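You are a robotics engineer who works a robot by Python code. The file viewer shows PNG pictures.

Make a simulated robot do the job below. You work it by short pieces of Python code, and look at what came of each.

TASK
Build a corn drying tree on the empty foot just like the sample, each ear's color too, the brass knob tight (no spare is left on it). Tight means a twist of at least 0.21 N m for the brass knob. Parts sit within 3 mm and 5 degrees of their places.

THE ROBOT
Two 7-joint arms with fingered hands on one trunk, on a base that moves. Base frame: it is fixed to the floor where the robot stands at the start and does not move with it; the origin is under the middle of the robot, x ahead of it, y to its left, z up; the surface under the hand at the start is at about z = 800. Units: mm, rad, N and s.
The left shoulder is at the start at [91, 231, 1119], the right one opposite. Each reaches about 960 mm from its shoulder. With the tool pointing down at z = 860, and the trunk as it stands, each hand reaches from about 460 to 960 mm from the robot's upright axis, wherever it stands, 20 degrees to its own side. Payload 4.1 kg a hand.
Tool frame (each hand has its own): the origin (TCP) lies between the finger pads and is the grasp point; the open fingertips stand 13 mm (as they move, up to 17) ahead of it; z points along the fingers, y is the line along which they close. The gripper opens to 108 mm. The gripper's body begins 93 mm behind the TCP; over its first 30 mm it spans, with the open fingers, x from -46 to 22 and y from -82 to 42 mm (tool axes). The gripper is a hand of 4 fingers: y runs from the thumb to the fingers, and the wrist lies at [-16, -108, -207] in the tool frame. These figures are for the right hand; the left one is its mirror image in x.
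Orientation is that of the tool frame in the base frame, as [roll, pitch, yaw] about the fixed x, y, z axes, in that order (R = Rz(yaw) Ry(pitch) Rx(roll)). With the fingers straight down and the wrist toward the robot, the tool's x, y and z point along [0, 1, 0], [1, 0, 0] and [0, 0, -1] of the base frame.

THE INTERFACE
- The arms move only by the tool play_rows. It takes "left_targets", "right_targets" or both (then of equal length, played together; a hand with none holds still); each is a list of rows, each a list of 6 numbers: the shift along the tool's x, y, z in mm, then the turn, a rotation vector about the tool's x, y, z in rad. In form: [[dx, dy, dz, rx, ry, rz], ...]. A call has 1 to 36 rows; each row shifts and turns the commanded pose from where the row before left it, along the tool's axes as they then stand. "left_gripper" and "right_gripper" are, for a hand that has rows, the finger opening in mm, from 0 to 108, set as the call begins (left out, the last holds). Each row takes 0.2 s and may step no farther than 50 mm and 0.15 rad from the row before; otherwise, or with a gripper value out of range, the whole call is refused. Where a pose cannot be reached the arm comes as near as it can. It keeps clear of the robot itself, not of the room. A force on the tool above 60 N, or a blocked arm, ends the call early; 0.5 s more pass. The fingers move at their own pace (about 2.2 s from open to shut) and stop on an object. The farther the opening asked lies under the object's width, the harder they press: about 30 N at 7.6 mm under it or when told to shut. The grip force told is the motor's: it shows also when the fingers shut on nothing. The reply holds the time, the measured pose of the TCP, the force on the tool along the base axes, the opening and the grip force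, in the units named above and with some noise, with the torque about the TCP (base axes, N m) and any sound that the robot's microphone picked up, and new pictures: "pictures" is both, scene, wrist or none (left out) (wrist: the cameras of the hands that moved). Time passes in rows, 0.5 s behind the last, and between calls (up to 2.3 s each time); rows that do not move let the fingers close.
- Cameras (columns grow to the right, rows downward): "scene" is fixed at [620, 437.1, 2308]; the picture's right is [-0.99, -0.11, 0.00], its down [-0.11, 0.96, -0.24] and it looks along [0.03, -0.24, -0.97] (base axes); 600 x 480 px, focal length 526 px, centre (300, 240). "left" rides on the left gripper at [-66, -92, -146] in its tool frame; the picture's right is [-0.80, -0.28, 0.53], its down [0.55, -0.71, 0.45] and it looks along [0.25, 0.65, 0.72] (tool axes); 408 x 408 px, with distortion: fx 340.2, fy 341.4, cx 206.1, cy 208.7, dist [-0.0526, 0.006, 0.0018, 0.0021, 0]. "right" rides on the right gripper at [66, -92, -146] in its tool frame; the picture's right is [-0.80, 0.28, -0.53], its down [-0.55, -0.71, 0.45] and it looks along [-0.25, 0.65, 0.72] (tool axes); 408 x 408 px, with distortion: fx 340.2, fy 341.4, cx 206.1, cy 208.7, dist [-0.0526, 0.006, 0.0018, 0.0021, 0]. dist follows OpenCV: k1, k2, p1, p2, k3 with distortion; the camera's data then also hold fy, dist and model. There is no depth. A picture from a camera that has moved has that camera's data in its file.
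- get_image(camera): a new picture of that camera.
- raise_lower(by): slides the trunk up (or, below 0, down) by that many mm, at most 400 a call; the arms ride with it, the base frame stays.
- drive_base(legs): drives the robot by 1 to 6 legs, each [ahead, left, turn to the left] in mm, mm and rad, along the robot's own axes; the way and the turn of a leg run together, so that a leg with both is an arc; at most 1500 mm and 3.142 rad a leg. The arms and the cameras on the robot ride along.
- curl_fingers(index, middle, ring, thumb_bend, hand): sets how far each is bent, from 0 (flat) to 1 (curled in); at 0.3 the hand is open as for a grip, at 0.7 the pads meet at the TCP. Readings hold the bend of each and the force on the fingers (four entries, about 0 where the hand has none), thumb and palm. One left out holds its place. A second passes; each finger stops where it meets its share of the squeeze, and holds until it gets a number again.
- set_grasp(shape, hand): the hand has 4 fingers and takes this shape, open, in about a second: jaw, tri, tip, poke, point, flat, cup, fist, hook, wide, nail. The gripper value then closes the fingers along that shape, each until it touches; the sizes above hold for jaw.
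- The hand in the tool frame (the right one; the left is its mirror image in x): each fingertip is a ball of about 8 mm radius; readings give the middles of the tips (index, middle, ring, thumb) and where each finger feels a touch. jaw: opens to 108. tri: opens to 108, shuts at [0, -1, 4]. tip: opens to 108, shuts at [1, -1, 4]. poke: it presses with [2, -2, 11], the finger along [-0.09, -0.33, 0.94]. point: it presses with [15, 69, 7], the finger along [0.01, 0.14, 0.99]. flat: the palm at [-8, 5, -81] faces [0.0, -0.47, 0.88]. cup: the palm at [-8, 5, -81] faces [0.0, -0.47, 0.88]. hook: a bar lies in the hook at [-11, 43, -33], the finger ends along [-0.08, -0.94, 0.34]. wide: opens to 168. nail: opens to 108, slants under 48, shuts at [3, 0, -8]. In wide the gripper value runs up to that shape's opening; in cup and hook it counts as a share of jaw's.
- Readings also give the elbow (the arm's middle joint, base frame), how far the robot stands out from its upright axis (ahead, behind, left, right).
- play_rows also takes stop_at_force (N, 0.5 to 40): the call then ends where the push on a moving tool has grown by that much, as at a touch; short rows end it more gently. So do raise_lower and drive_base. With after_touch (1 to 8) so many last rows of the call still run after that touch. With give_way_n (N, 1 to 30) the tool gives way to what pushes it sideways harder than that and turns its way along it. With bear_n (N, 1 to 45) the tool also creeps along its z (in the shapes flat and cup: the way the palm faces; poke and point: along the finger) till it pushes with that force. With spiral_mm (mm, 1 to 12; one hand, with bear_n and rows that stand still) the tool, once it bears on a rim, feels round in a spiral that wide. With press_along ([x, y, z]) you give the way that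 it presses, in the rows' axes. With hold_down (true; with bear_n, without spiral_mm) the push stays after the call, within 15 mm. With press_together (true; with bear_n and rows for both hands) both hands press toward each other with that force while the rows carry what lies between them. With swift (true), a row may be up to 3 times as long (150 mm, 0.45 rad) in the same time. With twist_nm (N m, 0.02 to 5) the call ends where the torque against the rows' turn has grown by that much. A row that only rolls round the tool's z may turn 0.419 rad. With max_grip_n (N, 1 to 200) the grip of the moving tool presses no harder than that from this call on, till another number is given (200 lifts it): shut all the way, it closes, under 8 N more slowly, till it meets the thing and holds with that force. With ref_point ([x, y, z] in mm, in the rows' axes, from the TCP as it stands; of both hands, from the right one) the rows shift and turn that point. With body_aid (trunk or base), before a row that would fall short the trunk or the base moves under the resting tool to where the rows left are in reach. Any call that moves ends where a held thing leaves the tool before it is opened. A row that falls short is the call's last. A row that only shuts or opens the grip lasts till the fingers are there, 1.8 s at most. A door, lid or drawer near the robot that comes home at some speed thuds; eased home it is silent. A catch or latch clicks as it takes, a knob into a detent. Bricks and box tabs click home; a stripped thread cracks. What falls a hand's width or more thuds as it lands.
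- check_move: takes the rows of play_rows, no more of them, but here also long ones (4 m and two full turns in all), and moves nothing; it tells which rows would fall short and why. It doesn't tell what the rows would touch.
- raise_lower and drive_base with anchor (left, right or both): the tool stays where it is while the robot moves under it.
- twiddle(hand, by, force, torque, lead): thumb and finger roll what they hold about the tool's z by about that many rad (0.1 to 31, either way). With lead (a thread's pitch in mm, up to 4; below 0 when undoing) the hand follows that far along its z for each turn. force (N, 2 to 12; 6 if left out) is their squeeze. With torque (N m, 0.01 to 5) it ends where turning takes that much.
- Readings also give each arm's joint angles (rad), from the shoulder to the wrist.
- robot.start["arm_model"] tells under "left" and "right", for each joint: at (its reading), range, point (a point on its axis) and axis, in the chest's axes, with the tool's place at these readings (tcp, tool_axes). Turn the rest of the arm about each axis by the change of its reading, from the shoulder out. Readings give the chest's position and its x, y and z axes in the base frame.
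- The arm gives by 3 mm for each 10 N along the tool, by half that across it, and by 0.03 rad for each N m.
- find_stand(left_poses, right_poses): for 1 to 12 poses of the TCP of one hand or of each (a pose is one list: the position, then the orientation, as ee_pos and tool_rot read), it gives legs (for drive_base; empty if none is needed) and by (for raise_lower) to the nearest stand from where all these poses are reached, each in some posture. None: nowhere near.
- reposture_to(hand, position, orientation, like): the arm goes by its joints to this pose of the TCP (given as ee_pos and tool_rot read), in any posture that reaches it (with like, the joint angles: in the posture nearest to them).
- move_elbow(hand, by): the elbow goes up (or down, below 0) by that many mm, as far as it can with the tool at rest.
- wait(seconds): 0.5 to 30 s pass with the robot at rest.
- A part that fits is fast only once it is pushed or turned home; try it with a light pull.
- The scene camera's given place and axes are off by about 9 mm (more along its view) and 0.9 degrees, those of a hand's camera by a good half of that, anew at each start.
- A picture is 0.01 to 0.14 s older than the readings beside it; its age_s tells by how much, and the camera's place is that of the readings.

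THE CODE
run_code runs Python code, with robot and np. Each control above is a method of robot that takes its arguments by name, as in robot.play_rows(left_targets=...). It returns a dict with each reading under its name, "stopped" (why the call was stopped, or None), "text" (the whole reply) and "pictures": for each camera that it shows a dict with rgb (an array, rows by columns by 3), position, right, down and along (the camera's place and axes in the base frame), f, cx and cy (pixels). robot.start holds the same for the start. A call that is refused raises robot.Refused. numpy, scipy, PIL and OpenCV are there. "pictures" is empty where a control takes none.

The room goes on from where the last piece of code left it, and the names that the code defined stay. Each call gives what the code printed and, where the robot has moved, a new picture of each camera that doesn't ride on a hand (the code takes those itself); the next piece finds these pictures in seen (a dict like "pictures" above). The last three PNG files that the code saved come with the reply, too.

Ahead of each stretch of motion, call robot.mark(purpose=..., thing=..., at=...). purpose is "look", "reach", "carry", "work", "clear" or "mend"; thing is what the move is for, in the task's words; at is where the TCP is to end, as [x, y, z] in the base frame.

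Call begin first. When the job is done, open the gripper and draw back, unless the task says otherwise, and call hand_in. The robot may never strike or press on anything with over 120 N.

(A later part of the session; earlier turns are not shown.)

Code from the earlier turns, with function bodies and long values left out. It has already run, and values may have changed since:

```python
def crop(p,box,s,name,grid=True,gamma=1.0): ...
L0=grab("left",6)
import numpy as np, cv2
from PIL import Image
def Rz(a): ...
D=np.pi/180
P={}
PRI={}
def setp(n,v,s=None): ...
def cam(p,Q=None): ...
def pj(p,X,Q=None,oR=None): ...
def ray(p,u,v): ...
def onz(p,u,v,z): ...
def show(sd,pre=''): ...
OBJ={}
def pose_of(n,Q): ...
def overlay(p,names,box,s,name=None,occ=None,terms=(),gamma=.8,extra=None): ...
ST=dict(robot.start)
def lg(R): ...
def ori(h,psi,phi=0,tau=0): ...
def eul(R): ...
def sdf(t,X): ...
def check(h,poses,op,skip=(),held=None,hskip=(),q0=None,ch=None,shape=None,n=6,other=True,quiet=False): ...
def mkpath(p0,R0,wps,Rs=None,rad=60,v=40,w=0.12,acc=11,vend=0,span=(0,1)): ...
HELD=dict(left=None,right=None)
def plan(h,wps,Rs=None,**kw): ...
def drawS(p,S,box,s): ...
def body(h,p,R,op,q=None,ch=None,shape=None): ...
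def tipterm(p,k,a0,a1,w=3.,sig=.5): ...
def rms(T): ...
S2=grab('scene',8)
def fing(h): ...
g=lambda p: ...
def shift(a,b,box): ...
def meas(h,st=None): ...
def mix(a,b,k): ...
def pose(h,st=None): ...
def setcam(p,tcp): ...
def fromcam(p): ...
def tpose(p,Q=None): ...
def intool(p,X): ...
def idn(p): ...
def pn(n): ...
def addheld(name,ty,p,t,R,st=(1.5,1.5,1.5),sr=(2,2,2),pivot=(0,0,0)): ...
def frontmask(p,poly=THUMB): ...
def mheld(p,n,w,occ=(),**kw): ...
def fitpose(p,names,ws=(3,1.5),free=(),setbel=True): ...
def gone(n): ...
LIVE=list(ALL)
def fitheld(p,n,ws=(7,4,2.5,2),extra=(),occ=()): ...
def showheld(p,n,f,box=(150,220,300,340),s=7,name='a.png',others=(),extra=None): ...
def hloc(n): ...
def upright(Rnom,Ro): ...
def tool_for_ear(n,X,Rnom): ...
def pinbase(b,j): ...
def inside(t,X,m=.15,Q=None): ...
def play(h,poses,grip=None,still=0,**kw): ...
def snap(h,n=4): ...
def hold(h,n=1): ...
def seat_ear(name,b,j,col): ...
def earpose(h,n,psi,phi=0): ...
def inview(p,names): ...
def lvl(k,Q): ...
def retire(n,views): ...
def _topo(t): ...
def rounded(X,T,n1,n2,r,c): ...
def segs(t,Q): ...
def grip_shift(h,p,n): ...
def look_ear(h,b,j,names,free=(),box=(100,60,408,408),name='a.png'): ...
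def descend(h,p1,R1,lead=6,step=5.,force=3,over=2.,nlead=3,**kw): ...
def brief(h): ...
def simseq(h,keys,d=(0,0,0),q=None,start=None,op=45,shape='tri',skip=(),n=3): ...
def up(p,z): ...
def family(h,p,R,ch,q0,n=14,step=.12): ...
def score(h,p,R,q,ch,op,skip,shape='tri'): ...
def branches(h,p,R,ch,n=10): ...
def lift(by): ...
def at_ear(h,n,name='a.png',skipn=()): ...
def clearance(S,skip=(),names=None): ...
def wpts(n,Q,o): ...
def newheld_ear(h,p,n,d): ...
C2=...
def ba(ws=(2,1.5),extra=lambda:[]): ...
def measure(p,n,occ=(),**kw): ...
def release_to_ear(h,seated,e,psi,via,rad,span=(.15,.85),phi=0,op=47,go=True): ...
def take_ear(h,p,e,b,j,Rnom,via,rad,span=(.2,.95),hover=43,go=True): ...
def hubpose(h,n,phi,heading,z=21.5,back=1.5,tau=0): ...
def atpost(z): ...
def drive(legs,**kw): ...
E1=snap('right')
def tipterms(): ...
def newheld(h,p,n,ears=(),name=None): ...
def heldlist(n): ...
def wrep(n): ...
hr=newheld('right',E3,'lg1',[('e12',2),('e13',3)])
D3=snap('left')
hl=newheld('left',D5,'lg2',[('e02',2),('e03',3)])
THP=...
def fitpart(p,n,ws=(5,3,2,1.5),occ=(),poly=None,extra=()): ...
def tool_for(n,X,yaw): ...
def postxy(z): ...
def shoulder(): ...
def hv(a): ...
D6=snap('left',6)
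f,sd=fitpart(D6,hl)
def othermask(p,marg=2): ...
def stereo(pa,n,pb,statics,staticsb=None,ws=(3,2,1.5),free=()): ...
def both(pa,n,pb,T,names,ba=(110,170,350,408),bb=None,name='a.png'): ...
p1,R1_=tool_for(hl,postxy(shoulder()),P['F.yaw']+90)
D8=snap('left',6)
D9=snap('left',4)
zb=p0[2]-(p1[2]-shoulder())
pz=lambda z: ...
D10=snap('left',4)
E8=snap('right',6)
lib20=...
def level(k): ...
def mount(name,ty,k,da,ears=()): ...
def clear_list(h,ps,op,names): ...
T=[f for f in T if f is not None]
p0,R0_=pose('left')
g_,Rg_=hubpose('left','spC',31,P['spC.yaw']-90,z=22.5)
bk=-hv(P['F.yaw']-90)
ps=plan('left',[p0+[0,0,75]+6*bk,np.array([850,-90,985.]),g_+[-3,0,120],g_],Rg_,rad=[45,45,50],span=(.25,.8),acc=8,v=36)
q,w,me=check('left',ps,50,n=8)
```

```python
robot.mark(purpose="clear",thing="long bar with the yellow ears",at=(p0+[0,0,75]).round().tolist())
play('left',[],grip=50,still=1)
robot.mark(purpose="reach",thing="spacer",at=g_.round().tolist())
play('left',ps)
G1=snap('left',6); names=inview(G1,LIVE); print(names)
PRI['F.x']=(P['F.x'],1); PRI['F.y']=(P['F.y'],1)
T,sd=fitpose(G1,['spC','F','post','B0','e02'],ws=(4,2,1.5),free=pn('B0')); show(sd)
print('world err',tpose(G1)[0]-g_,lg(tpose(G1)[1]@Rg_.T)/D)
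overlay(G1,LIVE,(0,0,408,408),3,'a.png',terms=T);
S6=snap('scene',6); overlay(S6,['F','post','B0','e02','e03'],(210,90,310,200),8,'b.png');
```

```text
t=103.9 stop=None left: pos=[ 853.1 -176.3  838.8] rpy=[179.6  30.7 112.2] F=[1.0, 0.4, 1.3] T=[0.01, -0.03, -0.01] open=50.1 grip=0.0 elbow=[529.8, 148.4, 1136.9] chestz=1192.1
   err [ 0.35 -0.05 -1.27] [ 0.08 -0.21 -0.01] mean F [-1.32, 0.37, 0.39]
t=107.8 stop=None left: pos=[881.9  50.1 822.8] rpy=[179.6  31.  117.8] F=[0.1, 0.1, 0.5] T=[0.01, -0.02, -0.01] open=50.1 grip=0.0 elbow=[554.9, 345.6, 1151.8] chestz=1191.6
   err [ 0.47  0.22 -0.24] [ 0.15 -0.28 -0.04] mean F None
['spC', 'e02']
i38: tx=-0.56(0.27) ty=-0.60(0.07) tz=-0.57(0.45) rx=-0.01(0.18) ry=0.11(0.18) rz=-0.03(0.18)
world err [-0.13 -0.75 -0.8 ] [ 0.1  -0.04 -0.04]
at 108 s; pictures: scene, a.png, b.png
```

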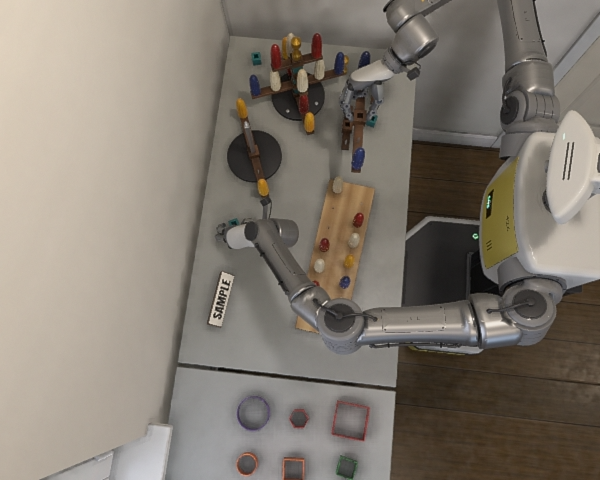

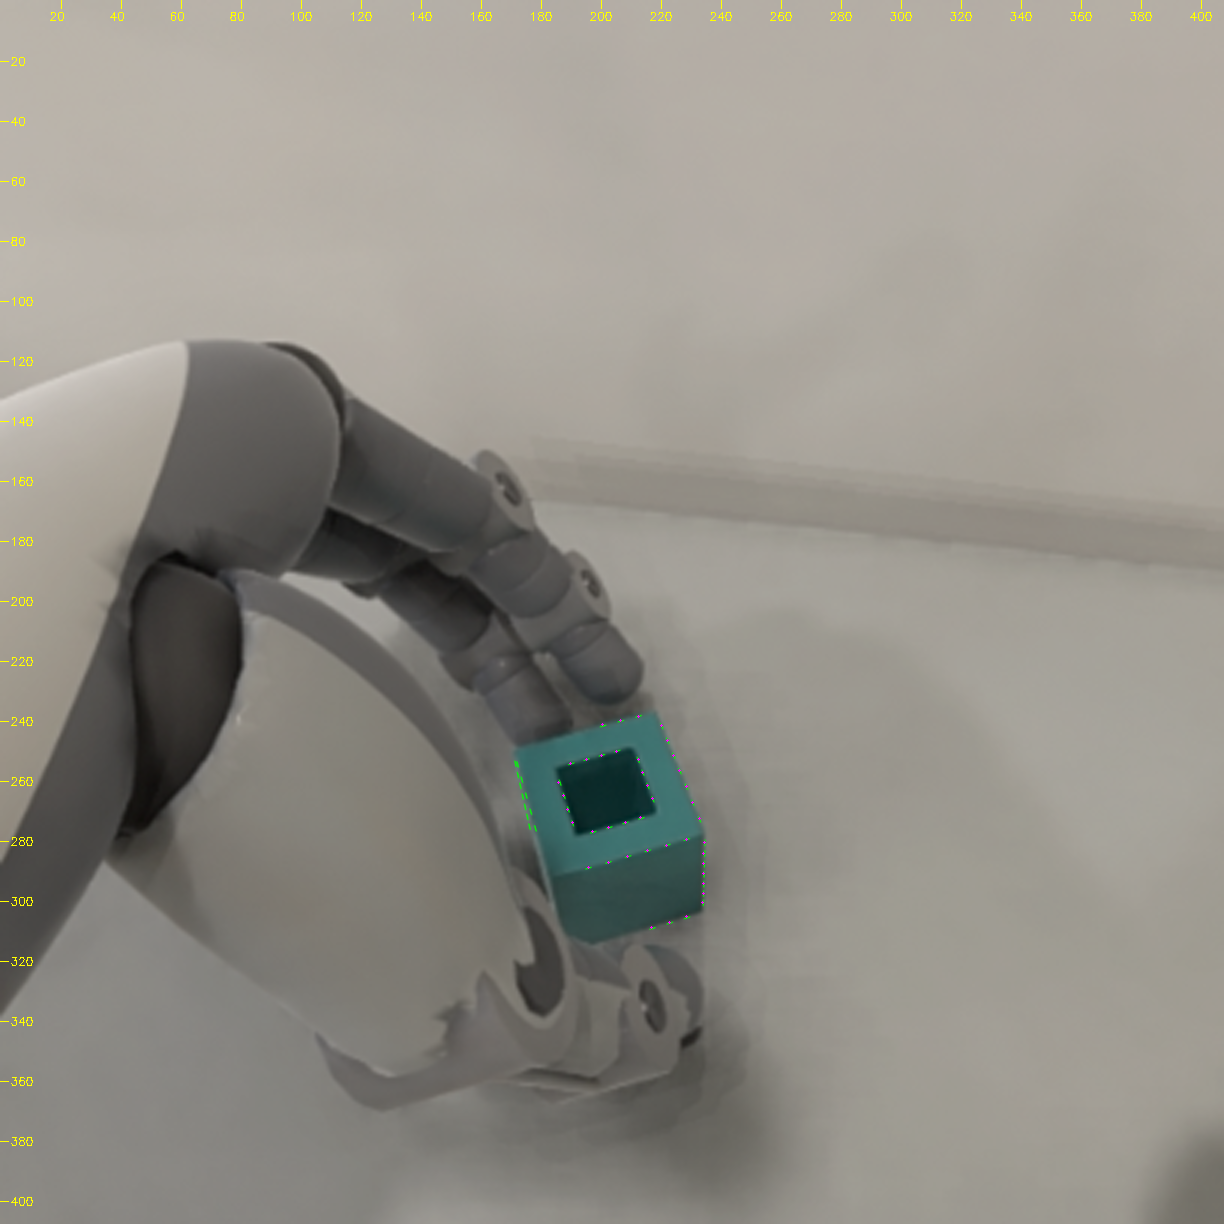

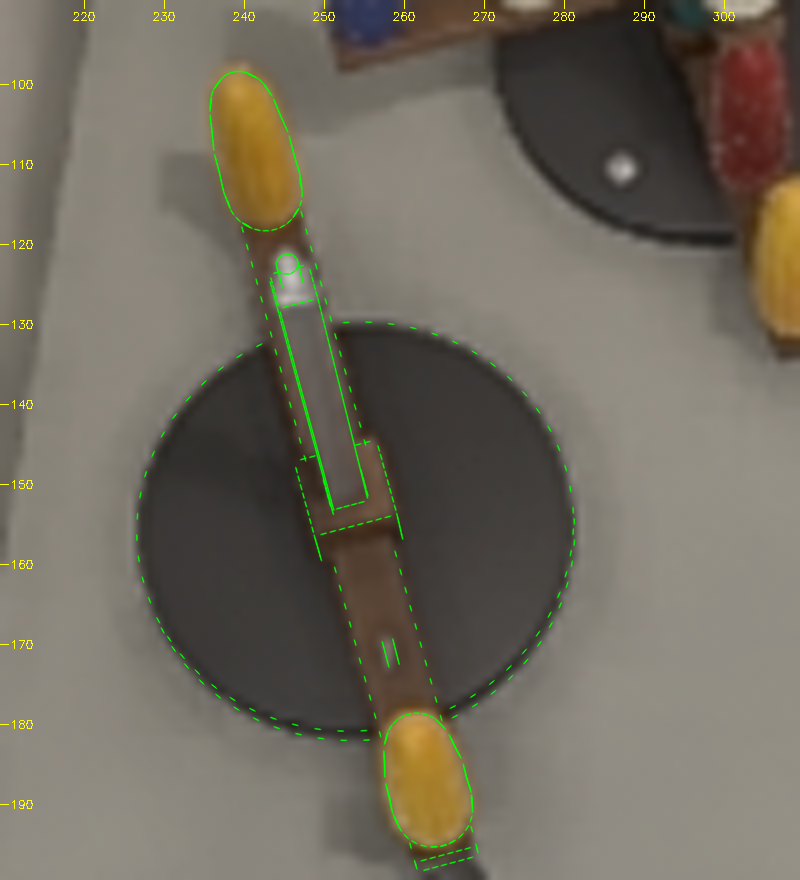

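```python
lib21=r'''
TH3=dict(left=THP['left']-np.array([[0,0]]*5+[[0,3]]*8+[[0,0]]*3),right=THP['right']-np.array([[0,0]]*5+[[0,4]]*9+[[0,0]]*3))
def polyfor(h,n): return TH3[h] if OBJ[n]['t']=='sp' else THP[h]
def grip_part(h,n,goal,stat,force=22):
    play(h,[(goal,pose(h)[1])],grip=0,still=7,max_grip_n=force); fing(h)
    p=snap(h,5)
    if stat: fitpose(p,stat,ws=(2,1.5))
    was=wrep(n); m=newheld(h,p,n); PRI[m+'.z']=(0,.4); f,sd=fitpart(p,m,poly=polyfor(h,m)); print('was',was,'\nnow',wrep(m),'rms %.2f'%rms([f]),len(f.q)); HELD[h]=heldlist(m); return p,m,f
def look2(h,n,other=True,statics=('post','F'),sb=('post','F'),name='a.png'):
    o='left' if h=='right' else 'right'; ex=[x for hh in HELD if HELD[hh] is not None for x in ['h'+hh[0]]+[e for e,j in OBJ['h'+hh[0]].get('ears',[])]]
    pa=snap(h,6); pa['occ']=LIVE+[n]+[e for e,j in OBJ[n].get('ears',[])]; pa['front']=frontmask(pa,polyfor(h,n)); pb=None
    if other: pb=snap(o,8); pb['occ']=LIVE+ex; othermask(pb)
    T,sd=stereo(pa,n,pb,list(statics),list(sb)); bx=(110,170,350,408) if h=='left' else (61,170,301,408)
    both(pa,n,pb,T,['post','F'],ba=bx,name=name); return pa,pb
'''
open('lib21.py','w').write(lib21); exec(lib21)
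G2,hl,f=grip_part('left','spC',g_,None)
p1,R1_=tool_for(hl,postxy(shoulder()+26),P['F.yaw']); p0,_=pose('left'); print(np.array(eul(R1_))/D)
ps=plan('left',[up(p0,975),p1+[-5,55,22],p1+[0,0,14],p1],R1_,rad=[70,50,10],span=(.2,.85),v=38,acc=8)
q,w,me=check('left',ps[1:],24,held=heldlist(hl),hskip=['table'],n=6)
showheld(G2,hl,f,(130,200,280,350),5,'b.png')
if w[0][1][0]>4 and rms([f])<.6:
    robot.mark(purpose="carry",thing="spacer",at=(p1-[0,0,shoulder()+26-level(0)-28]).round().tolist())
    play('left',ps); G3,G3r=look2('left',hl,sb=('post','F','f0'))
```

```text
Traceback (most recent call last):
  File "code68", line 17, in <module>
    open('lib21.py','w').write(lib21); exec(lib21)
                                       ~~~~^^^^^^^
ValueError: operands could not be broadcast together with shapes (17,2) (16,2)
at 108 s; pictures: none, as the robot has not moved
```

```python
lib21=lib21.replace("TH3=dict(left=THP['left']-np.array([[0,0]]*5+[[0,3]]*8+[[0,0]]*3),right=THP['right']-np.array([[0,0]]*5+[[0,4]]*9+[[0,0]]*3))","TH3={h:THP[h]-np.array([[0,3 if 5<=i<14 else 0] for i in range(len(THP[h]))]) for h in THP}")
open('lib21.py','w').write(lib21); exec(lib21)
G2,hl,f=grip_part('left','spC',g_,None)
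p1,R1_=tool_for(hl,postxy(shoulder()+26),P['F.yaw']+90); p0,_=pose('left')
def near_yaw(h,n,base):
    t,Ro=hloc(n); R=pose(h)[1]@Ro; y=np.arctan2(R[1,0],R[0,0])/D; return base+90*np.round((y-base)/90)
p1,R1_=tool_for(hl,postxy(shoulder()+26),near_yaw('left',hl,P['F.yaw'])); print(np.array(eul(R1_))/D)
ps=plan('left',[up(p0,975),p1+[-5,55,22],p1+[0,0,14],p1],R1_,rad=[70,50,10],span=(.2,.85),v=38,acc=8)
q,w,me=check('left',ps[1:],24,held=heldlist(hl),hskip=['table'],n=6)
showheld(G2,hl,f,(130,200,280,350),5,'b.png')
if w[0][1][0]>4 and rms([f])<.6:
    robot.mark(purpose="carry",thing="spacer",at=(p1-[0,0,shoulder()+26-level(0)-28]).round().tolist())
    play('left',ps); G3,G3r=look2('left',hl,sb=('post','F','f0'))
```

```text
t=109.9 stop=None left: pos=[882.   50.2 823.3] rpy=[179.6  31.  117.9] F=[0.3, 0.3, 0.5] T=[0.0, 0.01, 0.0] open=20.9 grip=22.0 elbow=[554.9, 345.6, 1151.8] chestz=1191.7
   err [0.57 0.32 0.26] [ 0.08 -0.28  0.09] mean F [0.15, 0.2, 0.27]
   tips [[-9.2, 18.8, 3.7], [9.4, 16.8, 4.0], [27.1, -7.0, -65.8], [0.5, -21.1, 2.8]] ff [10.1, 11.3, 0.0, 0.0, 20.9, 0.1] {'left_touch': [[-8.8, 12.3, 3.9], [9.2, 11.6, 3.9], None, [0.8, -15.8, 2.4]], 'right_touch': [[10.4, 14.8, 3.8], [-11.0, 15.0, 3.6], None, [-0.9, -17.2, 2.5]]}
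was [882.14  48.55 800.54] yaw 28.03 tilt [0. 0.] 
now [880.83  47.46 800.68] yaw 30.13 tilt [0.37 0.93] rms 0.11 40
[178.9   30.28 108.72]
15 rows, ikerr 0.0, q_end [ 1.8  0.2 -1.4  0.9 -2.   1.  -1.4], elbow [ 547.  189. 1275.] | held/post:11@14, post:22@14fing, table:23@0fing, wallx:72@0fing, sign:75@0hand, B0:84@0fing
t=113.6 stop=None left: pos=[ 853.3 -175.8 1066.5] rpy=[178.9  30.4 108.7] F=[0.8, -0.2, -0.2] T=[-0.02, 0.04, 0.0] open=20.1 grip=21.8 elbow=[544.3, 189.5, 1276.1] chestz=1191.0
   err [-0.2   1.33  0.27] [-0.08 -0.05  0.04] mean F None
rms 0.40 [('l', 'hl', 40), ('l', 'post', 43), ('l', 'F', 15), ('r', 'hl', 27), ('r', 'post', 64), ('r', 'F', 10), ('r', 'f0', 95)]
part from shoulder (post axes) [ 0.   -0.36 27.04] yaw -0.85 tilt [-0.08  0.43] | in hand [np.float64(-1.64), np.float64(-0.46), np.float64(0.17), np.float64(-0.97), np.float64(0.69), np.float64(1.16), np.float64(0.05)]
at 114 s; pictures: scene, b.png, a.png
```

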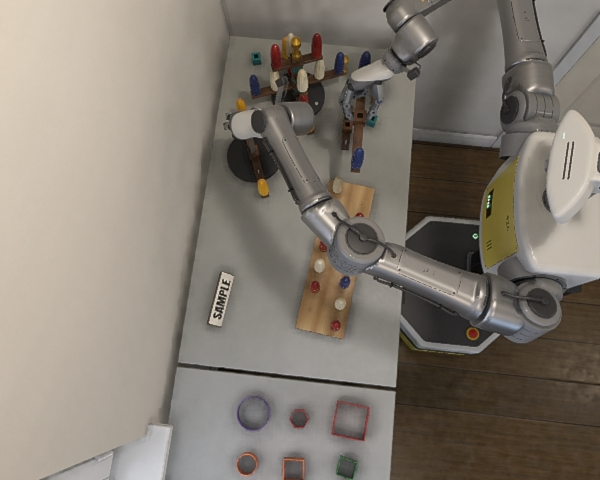

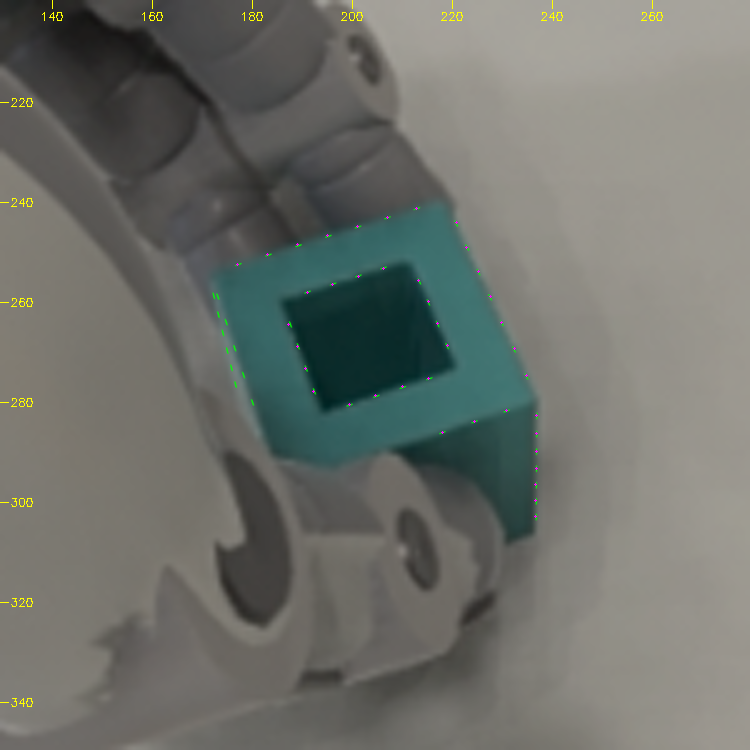

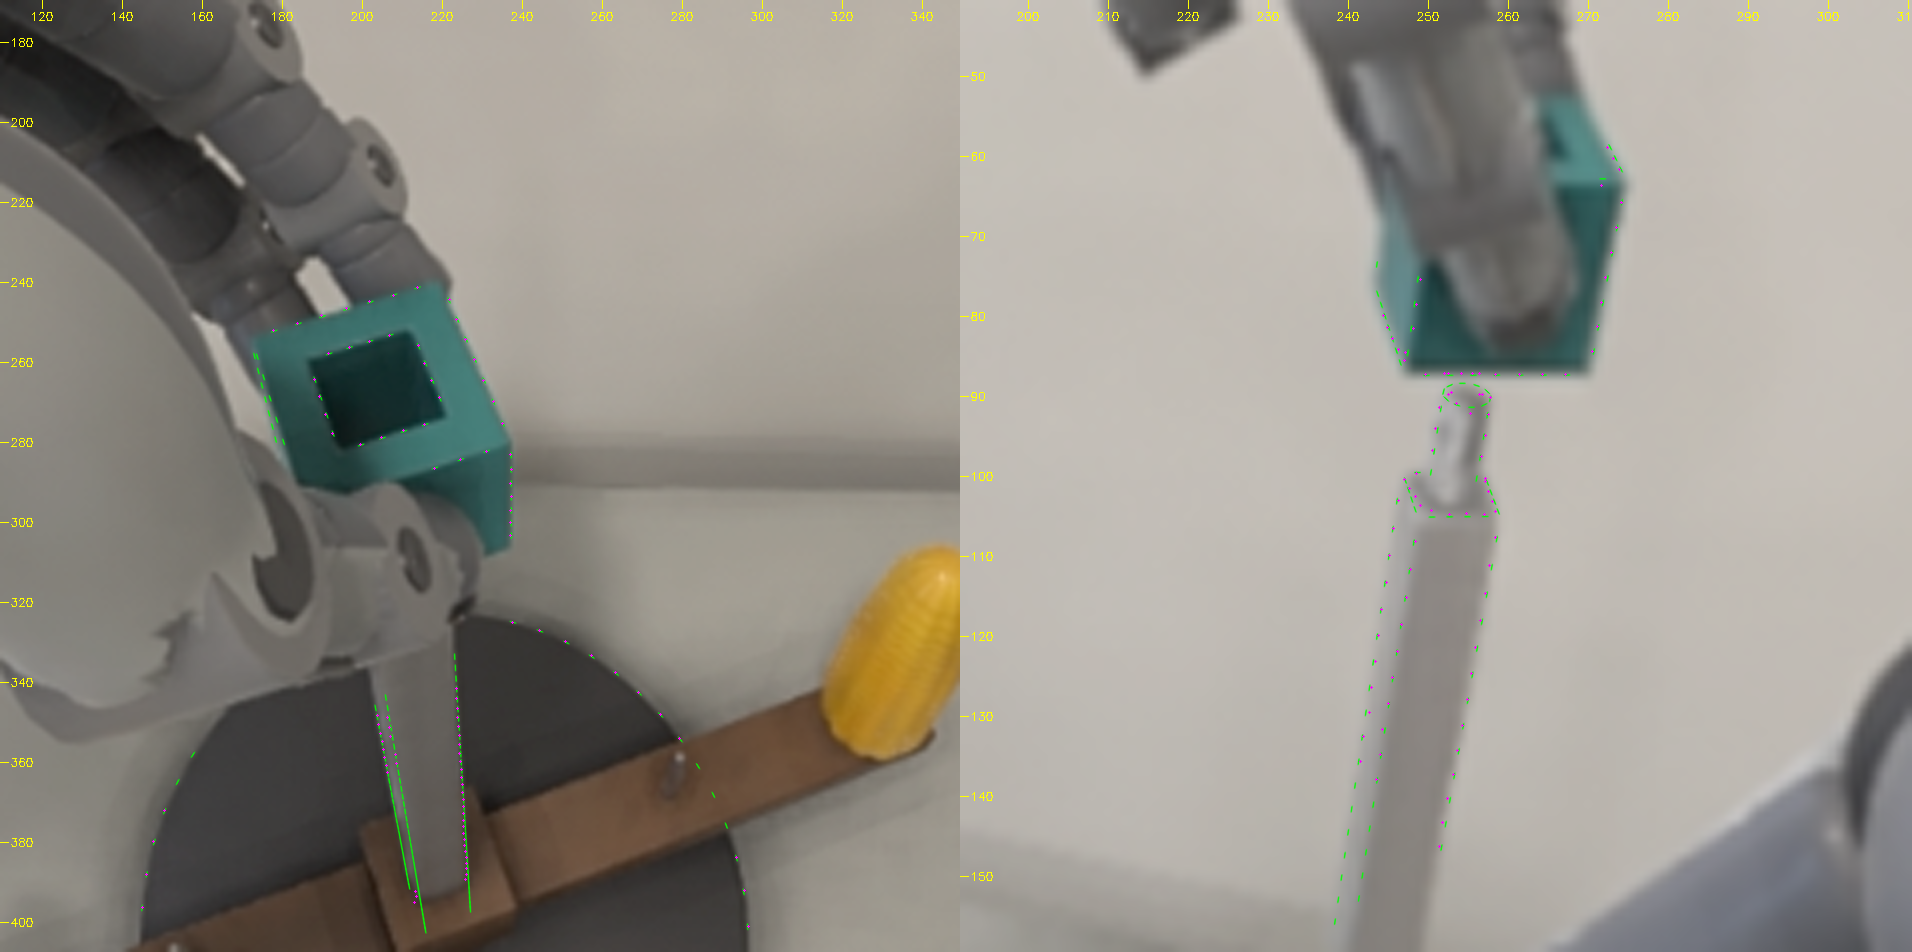

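```python
lib22=r'''
def part_z(h,n): t,R=pose(h); return (t+R@hloc(n)[0])[2]
def enter(h,n,depth=-20,force=4):
    z0=part_z(h,n)-shoulder(); p1,R1=tool_for(n,postxy(shoulder()),near_yaw(h,n,P['F.yaw']))
    zs=[z for z in(24,20,15,10,6,3,1,-1,-3,-6,-10,-15,-20,-25) if depth<=z<z0-1]
    r=play(h,[(p1+[0,0,z],R1) for z in zs],stop_at_force=force); print('   bottom from shoulder %.1f'%(part_z(h,n)-shoulder())); return not r['stopped']
def slide(h,n,seat,force=6):
    for k in range(4):
        p0,R0=pose(h); zb=part_z(h,n); F=np.array(ST[h+'_ft_force']); d=np.r_[np.clip(F[:2]*.15,-.6,.6)*(np.hypot(*F[:2])>1.5),0]
        m=max(1,int((zb-seat-8)/10)); zs=[z for z in list(np.linspace(zb,seat+8,m+1)[1:])+[seat+4,seat+1,seat-2,seat-5] if z<zb-.5]
        r=play(h,[(p0+d+[0,0,z-zb],R0) for z in zs],stop_at_force=force); e=part_z(h,n)-seat; print('   above seat %.1f'%e)
        if e<2.5: return True
        if zb-part_z(h,n)<3: return False
    return False
'''
open('lib22.py','w').write(lib22); exec(lib22)
ok=enter('left',hl)
if ok: ok=slide('left',hl,level(0)+28)
print(ok)
G4=snap('left',4); G4['occ']=LIVE+[hl]; OBJ[hl]['p']=G4
overlay(G4,['post','F','B0','e03',hl],(0,0,408,408),2,'a.png');
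```

```text
t=116.7 stop=None left: pos=[ 854.4 -175.  1019.6] rpy=[178.8  29.9 109.8] F=[0.3, -2.4, 1.4] T=[-0.06, -0.01, -0.02] open=20.2 grip=21.9 elbow=[545.3, 186.0, 1249.6] chestz=1191.1
   err [ 0.82  1.76 -0.61] [ 0.16 -0.17  0.19] mean F None
   bottom from shoulder -20.0
t=123.9 stop=stopped in row 18 (left hand): the force on the tool changed left: pos=[ 854.4 -176.   869. ] rpy=[178.8  29.7 109.9] F=[-0.6, -0.2, 2.4] T=[0.0, 0.02, 0.0] open=20.1 grip=22.7 elbow=[537.4, 157.3, 1163.4] chestz=1191.0
   err [0.78 1.12 5.36] [ 0.27 -0.13  0.3 ] mean F None
   above seat 1.0
True
at 124 s; pictures: scene, a.png
```

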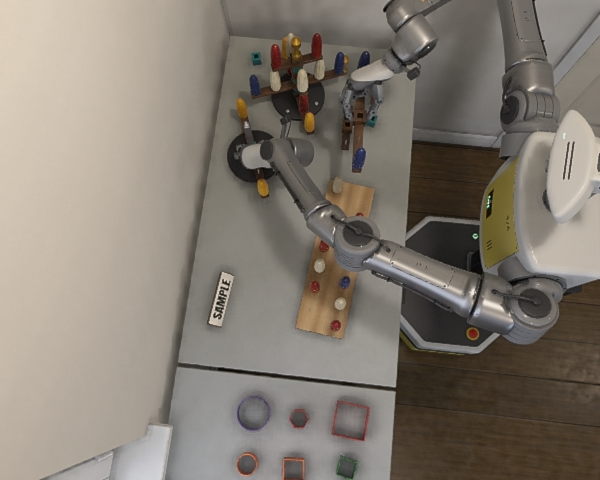

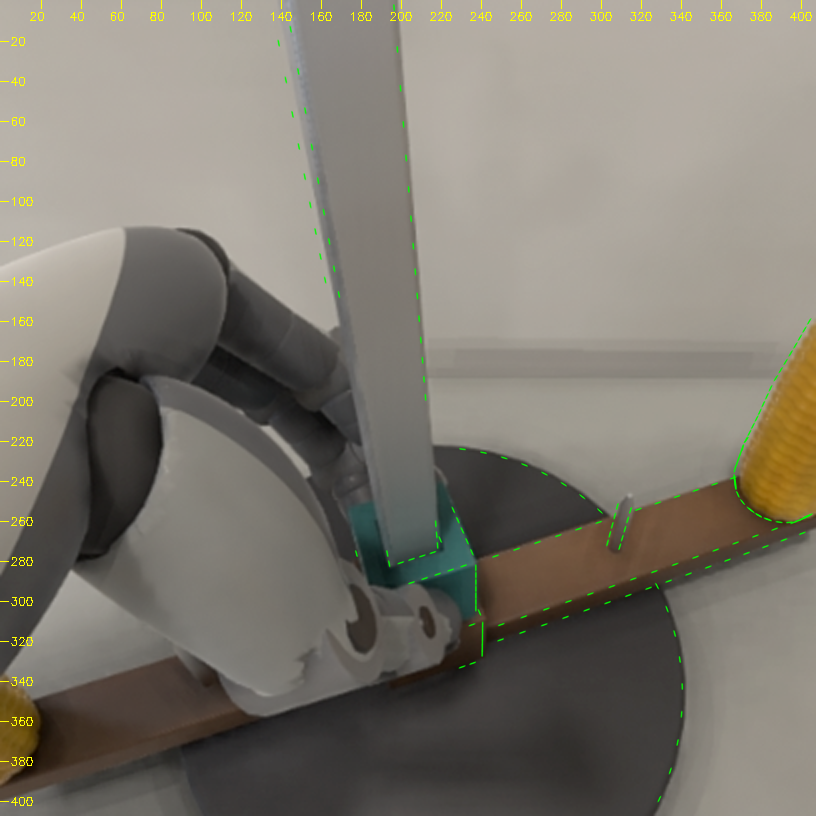

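```python
mount('P0','sp',0,0); HELD['left']=None
hr='hr'; OBJ[hr]['p']=E8; f,sd=fitpart(E8,hr); PRI['hr.z']=(0,.4); f,sd=fitpart(E8,hr); show(sd); HELD['right']=heldlist(hr)
pr,Rr=tool_for(hr,postxy(shoulder()+26),P['F.yaw']); print(pr,np.array(eul(Rr))/D)
psr=plan('right',[np.array([690,-185,1100.]),pr+[-30,-5,20],pr+[0,0,14],pr],Rr,rad=[80,30,10],span=(0.0,.75),v=36,acc=7)
qr,w,me=check('right',psr,28,held=heldlist(hr),other=False,n=7)
pr2,_=tool_for(hr,postxy(level(1)),P['F.yaw']); check('right',mkpath(pr,Rr,[pr2]),28,held=heldlist(hr),hskip=['post','P0'],other=False,n=7,q0=qr)
SR,_=body('right',pr,Rr,28,qr)
def viewtest(h,p,R,S,X):
    v=dict(cam=h,f=340.2,fy=341.4,cx=206.1,cy=208.7,dist=L0['dist']); setcam(v,(np.array(p,float),R)); uv=pj(v,X)[0]; o=cam(v)[0]; d=(X-o)/np.linalg.norm(X-o); s=np.clip((S[:,:3]-o)@d,0,np.linalg.norm(X-o)-30)
    return uv.round(),round(np.linalg.norm(X-o)),round((np.linalg.norm(o+d*s[:,None]-S[:,:3],axis=1)-S[:,3]).min())
for p_,ps_,ph_ in[((700,60,1080),-110,0),((740,60,1060),-120,0),((780,60,1050),-125,0),((780,40,1030),-110,15),((800,40,1020),-110,25),((760,40,1020),-100,25),((845,69,1044),-147,0)]:
    Sl,_=body('left',np.array(p_,float),ori('left',ps_,ph_),25); dd=(np.linalg.norm(Sl[:,None,:3]-SR[None,:,:3],axis=2)-Sl[:,None,3]-SR[None,:,3]).min()
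    print(p_,ps_,ph_,viewtest('left',p_,ori('left',ps_,ph_),SR,postxy(shoulder()+15)),round(dd))
```

```text
hr: x=0.46(0.07) y=2.08(0.14) z=0.21(0.26) ax=0.27(0.27) ay=-0.49(0.32) az=0.77(0.15)
[ 851.66 -180.92 1065.26] [179.9  -30.57  20.47]
18 rows, ikerr 0.1, q_end [ 1.2  0.8 -0.7  1.6 -2.6  1.8 -1.1], elbow [ 506. -380. 1164.] | held/post:10@17, held/wallx:10@17, wally:18@0arm, post:23@17fing, held/Se20:91@17, held/Se31:113@4, Se30:122@17hand
8 rows, ikerr 0.0, q_end [ 1.   0.8 -0.9  1.5 -2.7  1.6 -1. ], elbow [ 486. -376. 1078.] | post:5@2fing, P0:8@7fing, held/wallx:10@0, held/B0:30@7, held/Se02:30@7, B0:35@7fing, held/Sb0:47@7
(700, 60, 1080) -110 0 (array([304.,   3.]), 390, 11) 118
(740, 60, 1060) -120 0 (array([281.,   3.]), 368, 10) 123
(780, 60, 1050) -125 0 (array([291.,  -2.]), 347, 9) 121
(780, 40, 1030) -110 15 (array([355.,  29.]), 325, 9) 108
(800, 40, 1020) -110 25 (array([375.,  61.]), 327, 9) 136
(760, 40, 1020) -100 25 (array([384.,  55.]), 337, 10) 123
(845, 69, 1044) -147 0 (array([256.,   6.]), 352, 9) 147
at 124 s; pictures: none, as the robot has not moved
```

```python
def vline(p,pts):
    out=[]
    for u,v in pts: o,d=ray(p,u,v); out.append((o[:2],d[:2]/np.linalg.norm(d[:2])))
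    return out
def meet(ls):
    A=np.zeros((2,2));b=np.zeros(2)
    for o,d in ls: M=np.eye(2)-np.outer(d,d); A+=M; b+=M@o
    return np.linalg.solve(A,b)
Image.fromarray(np.hstack([crop(C2,(150,0,230,60),9,None,gamma=1.2),crop(S2,(200,0,260,60),9,None,gamma=1.2)])).save('a.png')
Image.fromarray(np.vstack([crop(G1,(260,135,380,200),8,None,gamma=1.8),crop(E1,(280,10,400,70),8,None,gamma=1.8)])).save('b.png')
for p,u,vs in((G1,300,range(145,190,2)),(E1,345,range(24,54,2)),(D3,300,range(150,200,2))):
    print([(int(onz(p,u,v,800.5)[0]),int(p['rgb'][v,u-3:u+4].mean())) for v in vs])
```

```text
[(1029, 146), (1026, 146), (1023, 146), (1021, 145), (1018, 144), (1015, 143), (1013, 141), (1010, 135), (1008, 135), (1005, 129), (1003, 125), (1001, 121), (998, 120), (996, 120), (993, 120), (991, 119), (989, 116), (987, 125), (984, 133), (982, 135), (980, 138), (978, 139), (976, 140)]
[(1073, 165), (1062, 165), (1051, 165), (1040, 164), (1029, 159), (1018, 152), (1008, 148), (998, 148), (988, 137), (978, 152), (969, 154), (960, 155), (951, 157), (942, 157), (933, 157)]
[(1047, 164), (1044, 163), (1040, 162), (1036, 161), (1032, 161), (1029, 160), (1025, 159), (1022, 158), (1018, 156), (1015, 155), (1011, 149), (1008, 137), (1004, 134), (1001, 133), (998, 130), (994, 125), (991, 125), (988, 129), (985, 138), (982, 142), (978, 145), (975, 148), (972, 149), (969, 150), (966, 150)]
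at 124 s; pictures: a.png, b.png
```

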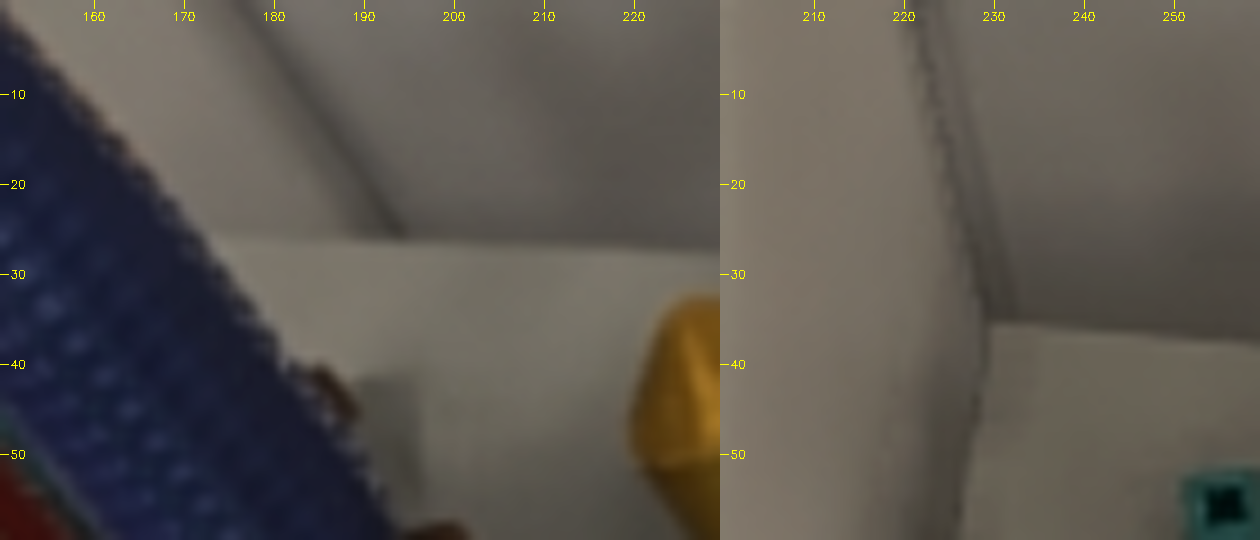

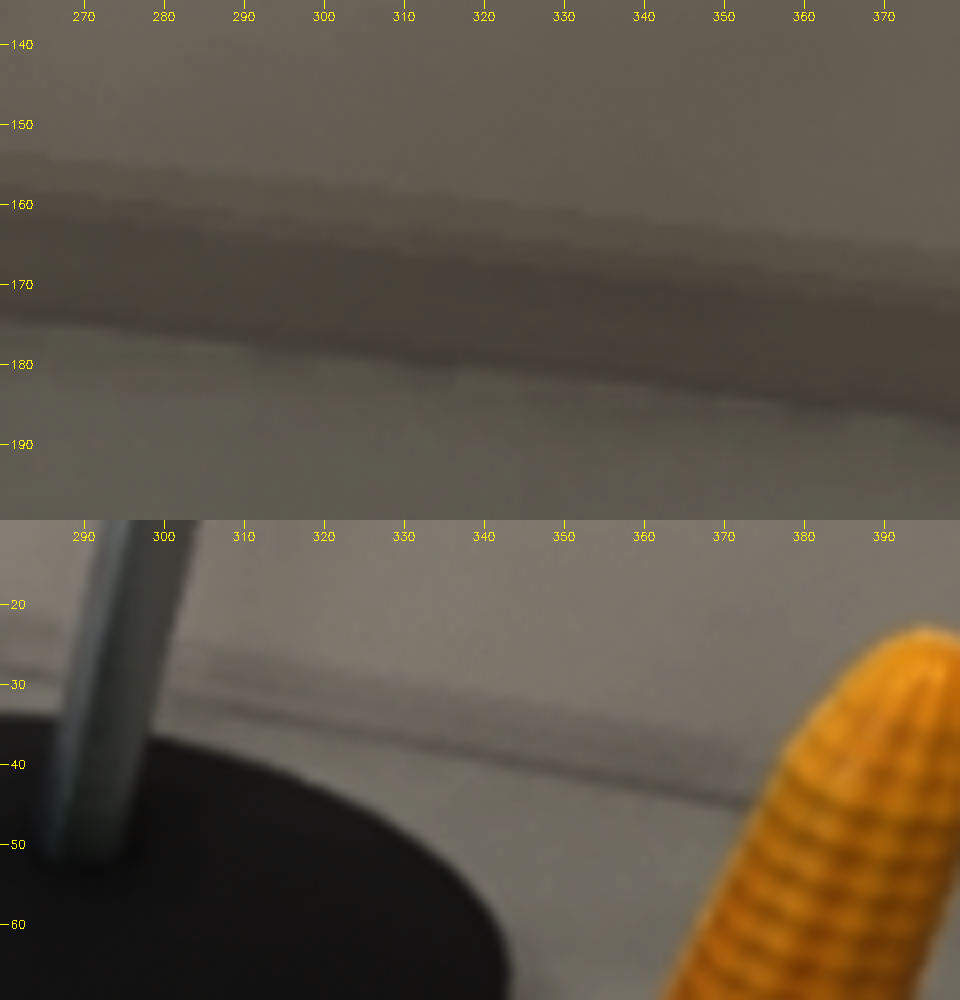

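```python
print(meet(vline(C2,[(177,1),(193.5,25)])+vline(S2,[(221,1),(228.8,33)])))
print(meet(vline(C2,[(177,1),(193.5,25)])+vline(S2,[(224.5,1),(232.3,33)])))
print(vline(C2,[(177,1),(193.5,25)]),vline(S2,[(221,1),(228.8,33)]))
for o,d in vline(C2,[(177,1),(193.5,25)]): print([o+d*(x-o[0])/d[0] for x in(995,1005,1015)])
```

```text
[1015.56 -675.4 ]
[1000.88 -668.16]
[(array([ 289.56, -317.2 ]), array([ 0.9 , -0.44])), (array([ 289.56, -317.2 ]), array([ 0.9 , -0.44]))] [(array([622.09, 431.15]), array([ 0.34, -0.94])), (array([622.09, 431.15]), array([ 0.33, -0.94]))]
[array([ 995.  , -665.37]), array([1005.  , -670.31]), array([1015.  , -675.24])]
[array([ 995.  , -665.14]), array([1005.  , -670.07]), array([1015., -675.])]
at 124 s; pictures: none, as the robot has not moved
```

```python
WALLX,WALLY=1002.,-667.
pw=np.array([775,35,1020.]); Rw=ori('left',-106,28); print(viewtest('left',pw,Rw,SR,postxy(shoulder()+15)))
p0,R0_=pose('left')
ps=plan('left',[p0+[0,0,75]+8*bk,np.array([830,-80,1000.]),pw],Rw,rad=[45,45],span=(.3,1),acc=8,v=36)
q,w,me=check('left',ps,48,n=6); clear_list('left',ps,48,['post','e02'])
if w[0][1][0]>4:
    robot.mark(purpose="clear",thing="spacer",at=pw.round().tolist())
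    play('left',[],grip=48,still=1); play('left',ps)
    qr,w,me=check('right',psr,28,held=heldlist(hr),n=5)
    if w[0][1][0]>6:
        robot.mark(purpose="carry",thing="long bar with the blue ears",at=pr2.round().tolist())
        play('right',psr); fing('right')
        H1,H1l=look2('right',hr,statics=('post','F','B0','P0'),sb=('post','F','e02','Se02','Se20','Se30','Se31','Se12'))
        overlay(H1l,LIVE+[hr,'e12','e13'],(0,0,408,408),2,'b.png')
```

```text
(array([363.,  68.]), 336, 10)
13 rows, ikerr 0.1, q_end [ 1.5  0.8 -1.4  1.5 -1.5  0.6 -2.3], elbow [ 521.  452. 1244.] | P0:8@0fing, post:13@0hand, B0:19@0fing, e02:32@0hand, F:41@0fing, table:58@0fing
    post [13, 14, 15, 15, 27, 49, 73, 98, 125, 149, 167, 178, 183]
    e02 [31, 37, 48, 64, 63, 67, 62, 69, 81, 91, 101, 108, 111]
t=125.6 stop=None left: pos=[ 854.7 -176.2  868.5] rpy=[178.8  29.7 109.9] F=[0.4, 0.0, 0.7] T=[0.0, -0.02, -0.01] open=47.5 grip=0.0 elbow=[537.4, 157.3, 1163.4] chestz=1191.0
   err [ 1.08  0.92 -1.11] [ 0.27 -0.13  0.3 ] mean F [-0.14, 0.08, 0.49]
t=128.8 stop=None left: pos=[ 774.5   38.7 1018.6] rpy=[179.6  27.6  74. ] F=[0.6, -1.4, -0.3] T=[-0.02, 0.03, 0.02] open=47.9 grip=0.0 elbow=[522.6, 451.4, 1245.4] chestz=1191.9
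   err [-0.5  3.7 -1.4] [ 0.33 -0.44  0.2 ] mean F None
18 rows, ikerr 0.1, q_end [ 1.2  0.8 -0.7  1.6 -2.6  1.8 -1.1], elbow [ 505. -380. 1165.] | held/post:10@17, held/wallx:10@17, post:23@17fing, wally:27@0arm, held/Se20:91@17
t=132.9 stop=None right: pos=[ 850.5 -179.8 1066.2] rpy=[179.5 -30.4  20.6] F=[0.5, -1.2, -1.0] T=[-0.02, 0.02, 0.0] open=25.0 grip=25.1 elbow=[503.3, -391.1, 1212.2] chestz=1189.0
   err [-1.16  1.12  0.94] [-0.41  0.   -0.07] mean F None
   tips [[10.0, 19.5, 3.9], [-8.9, 20.3, 3.9], [-27.0, -4.7, -71.8], [-0.8, -22.0, 3.5]] ff [11.8, 10.4, 0.1, 0.1, 22.3, 0.0] {'right_touch': [[10.1, 15.4, 3.5], [-8.7, 14.6, 3.7], None, [-0.9, -17.2, 2.9]]}
rms 0.43 [('r', 'hr', 84), ('r', 'post', 21), ('r', 'F', 17), ('r', 'B0', 22), ('r', 'P0', 45), ('l', 'hr', 75), ('l', 'post', 96), ('l', 'F', 52), ('l', 'e02', 98)]
part from shoulder (post axes) [-2.59  0.36 25.37] yaw 0.78 tilt [-0.39  0.65] | in hand [np.float64(0.58), np.float64(2.06), np.float64(-0.2), np.float64(0.12), np.float64(-0.65), np.float64(1.49)]
at 133 s; pictures: scene, a.png, b.png
```

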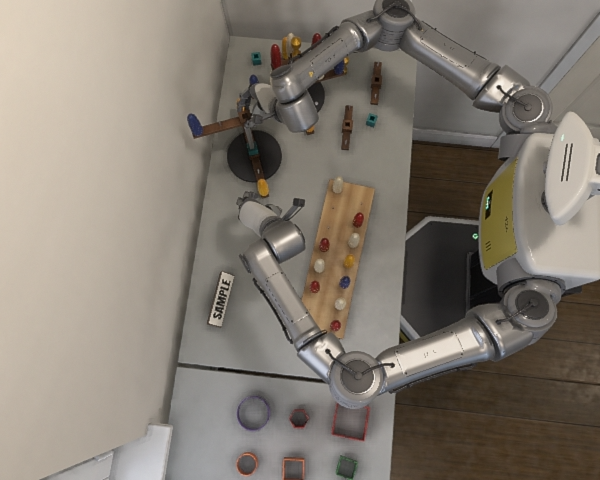

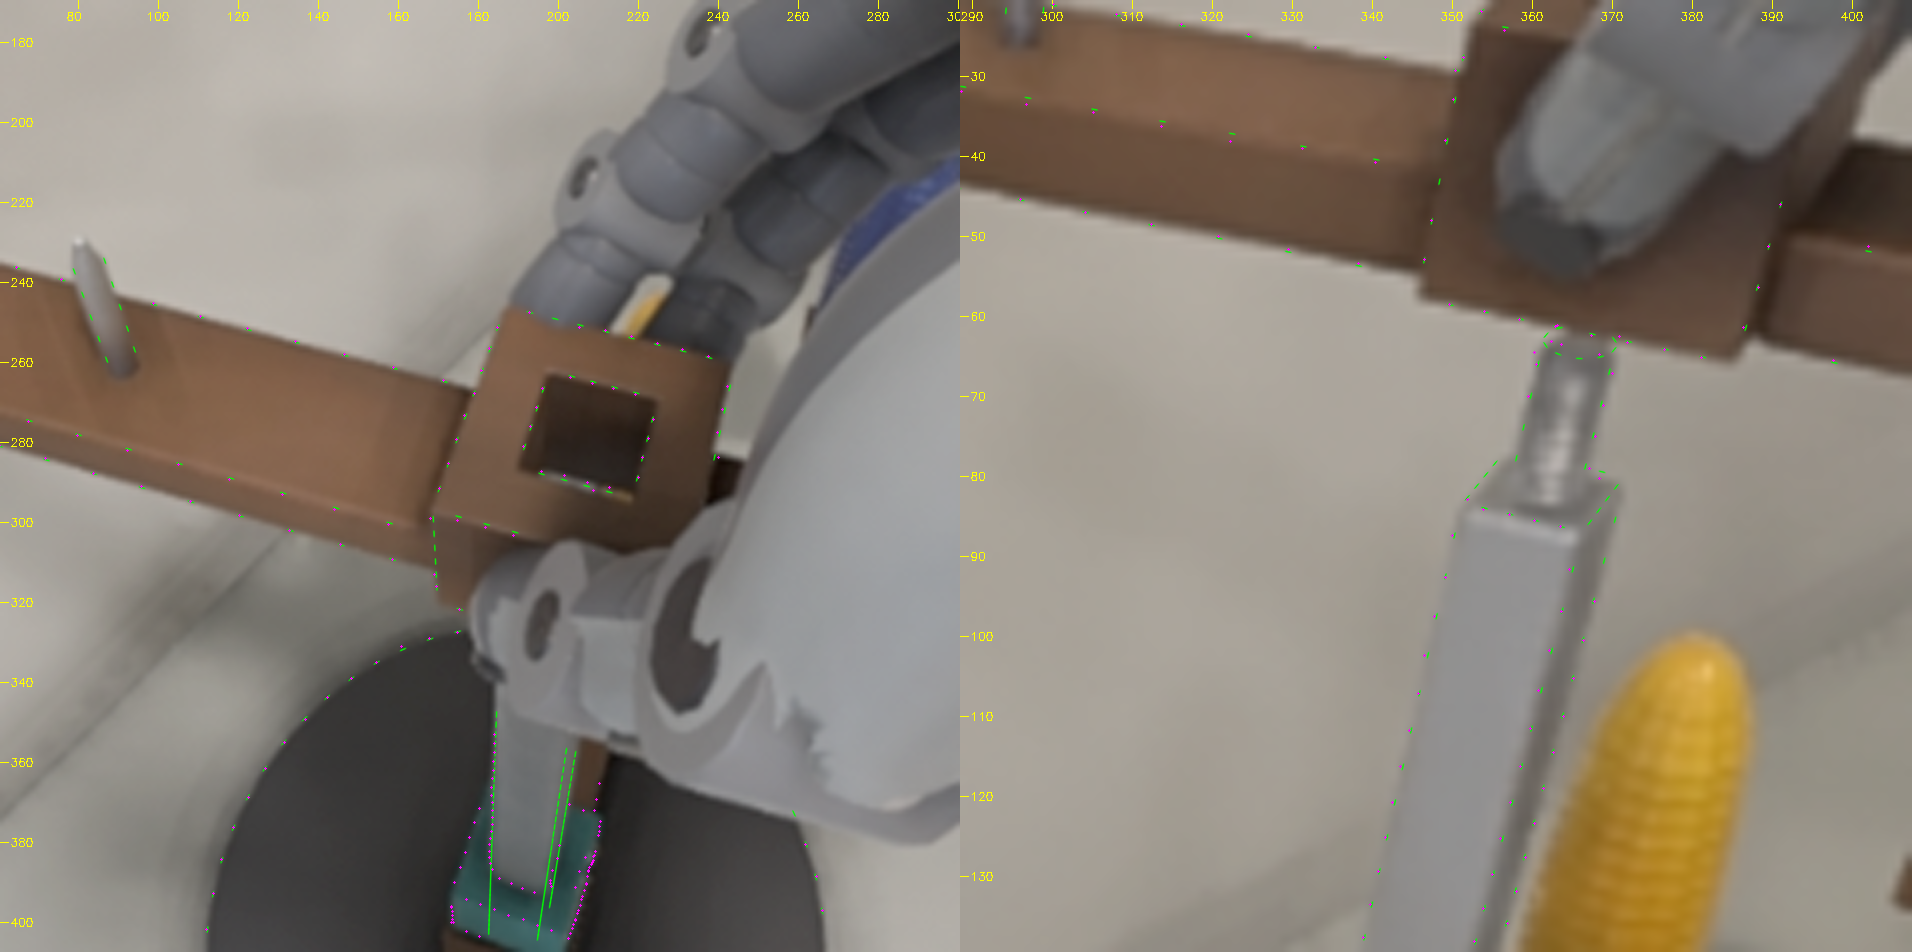

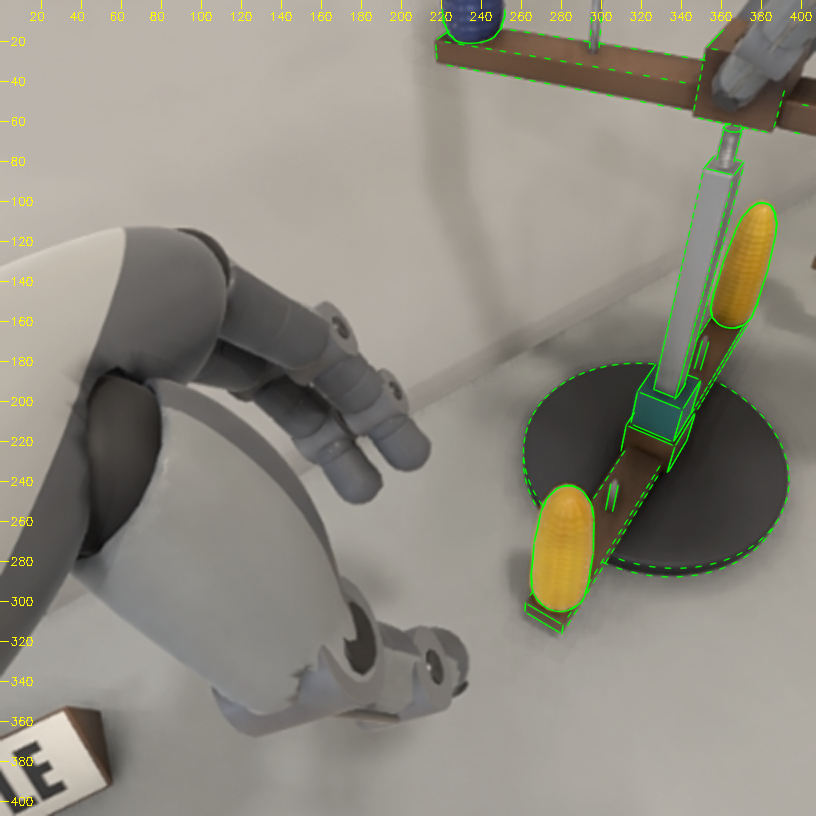

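```python
enter('right',hr,depth=3,force=3)
H2,H2l=look2('right',hr,statics=('post','F','B0','P0'),sb=('post','F','e02','e03','B0','P0'))
```

```text
t=135.4 stop=None right: pos=[ 850.7 -178.9 1044.6] rpy=[-179.3  -30.2   19.1] F=[0.4, -0.8, -2.1] T=[0.0, 0.02, 0.02] open=25.0 grip=24.8 elbow=[501.8, -389.5, 1199.4] chestz=1189.0
   err [-0.83  2.05  1.93] [ 0.46  0.39 -0.19] mean F None
   bottom from shoulder 3.0
rms 0.39 [('r', 'hr', 82), ('r', 'post', 15), ('r', 'F', 17), ('r', 'B0', 15), ('r', 'P0', 47), ('l', 'hr', 80), ('l', 'post', 81), ('l', 'F', 52), ('l', 'e02', 98), ('l', 'e03', 117), ('l', 'B0', 36), ('l', 'P0', 35)]
part from shoulder (post axes) [-0.15  0.74  3.43] yaw -0.10 tilt [0.18 0.39] | in hand [np.float64(0.54), np.float64(2.24), np.float64(-0.05), np.float64(-0.34), np.float64(-0.52), np.float64(1.38)]
at 135 s; pictures: scene, a.png
```

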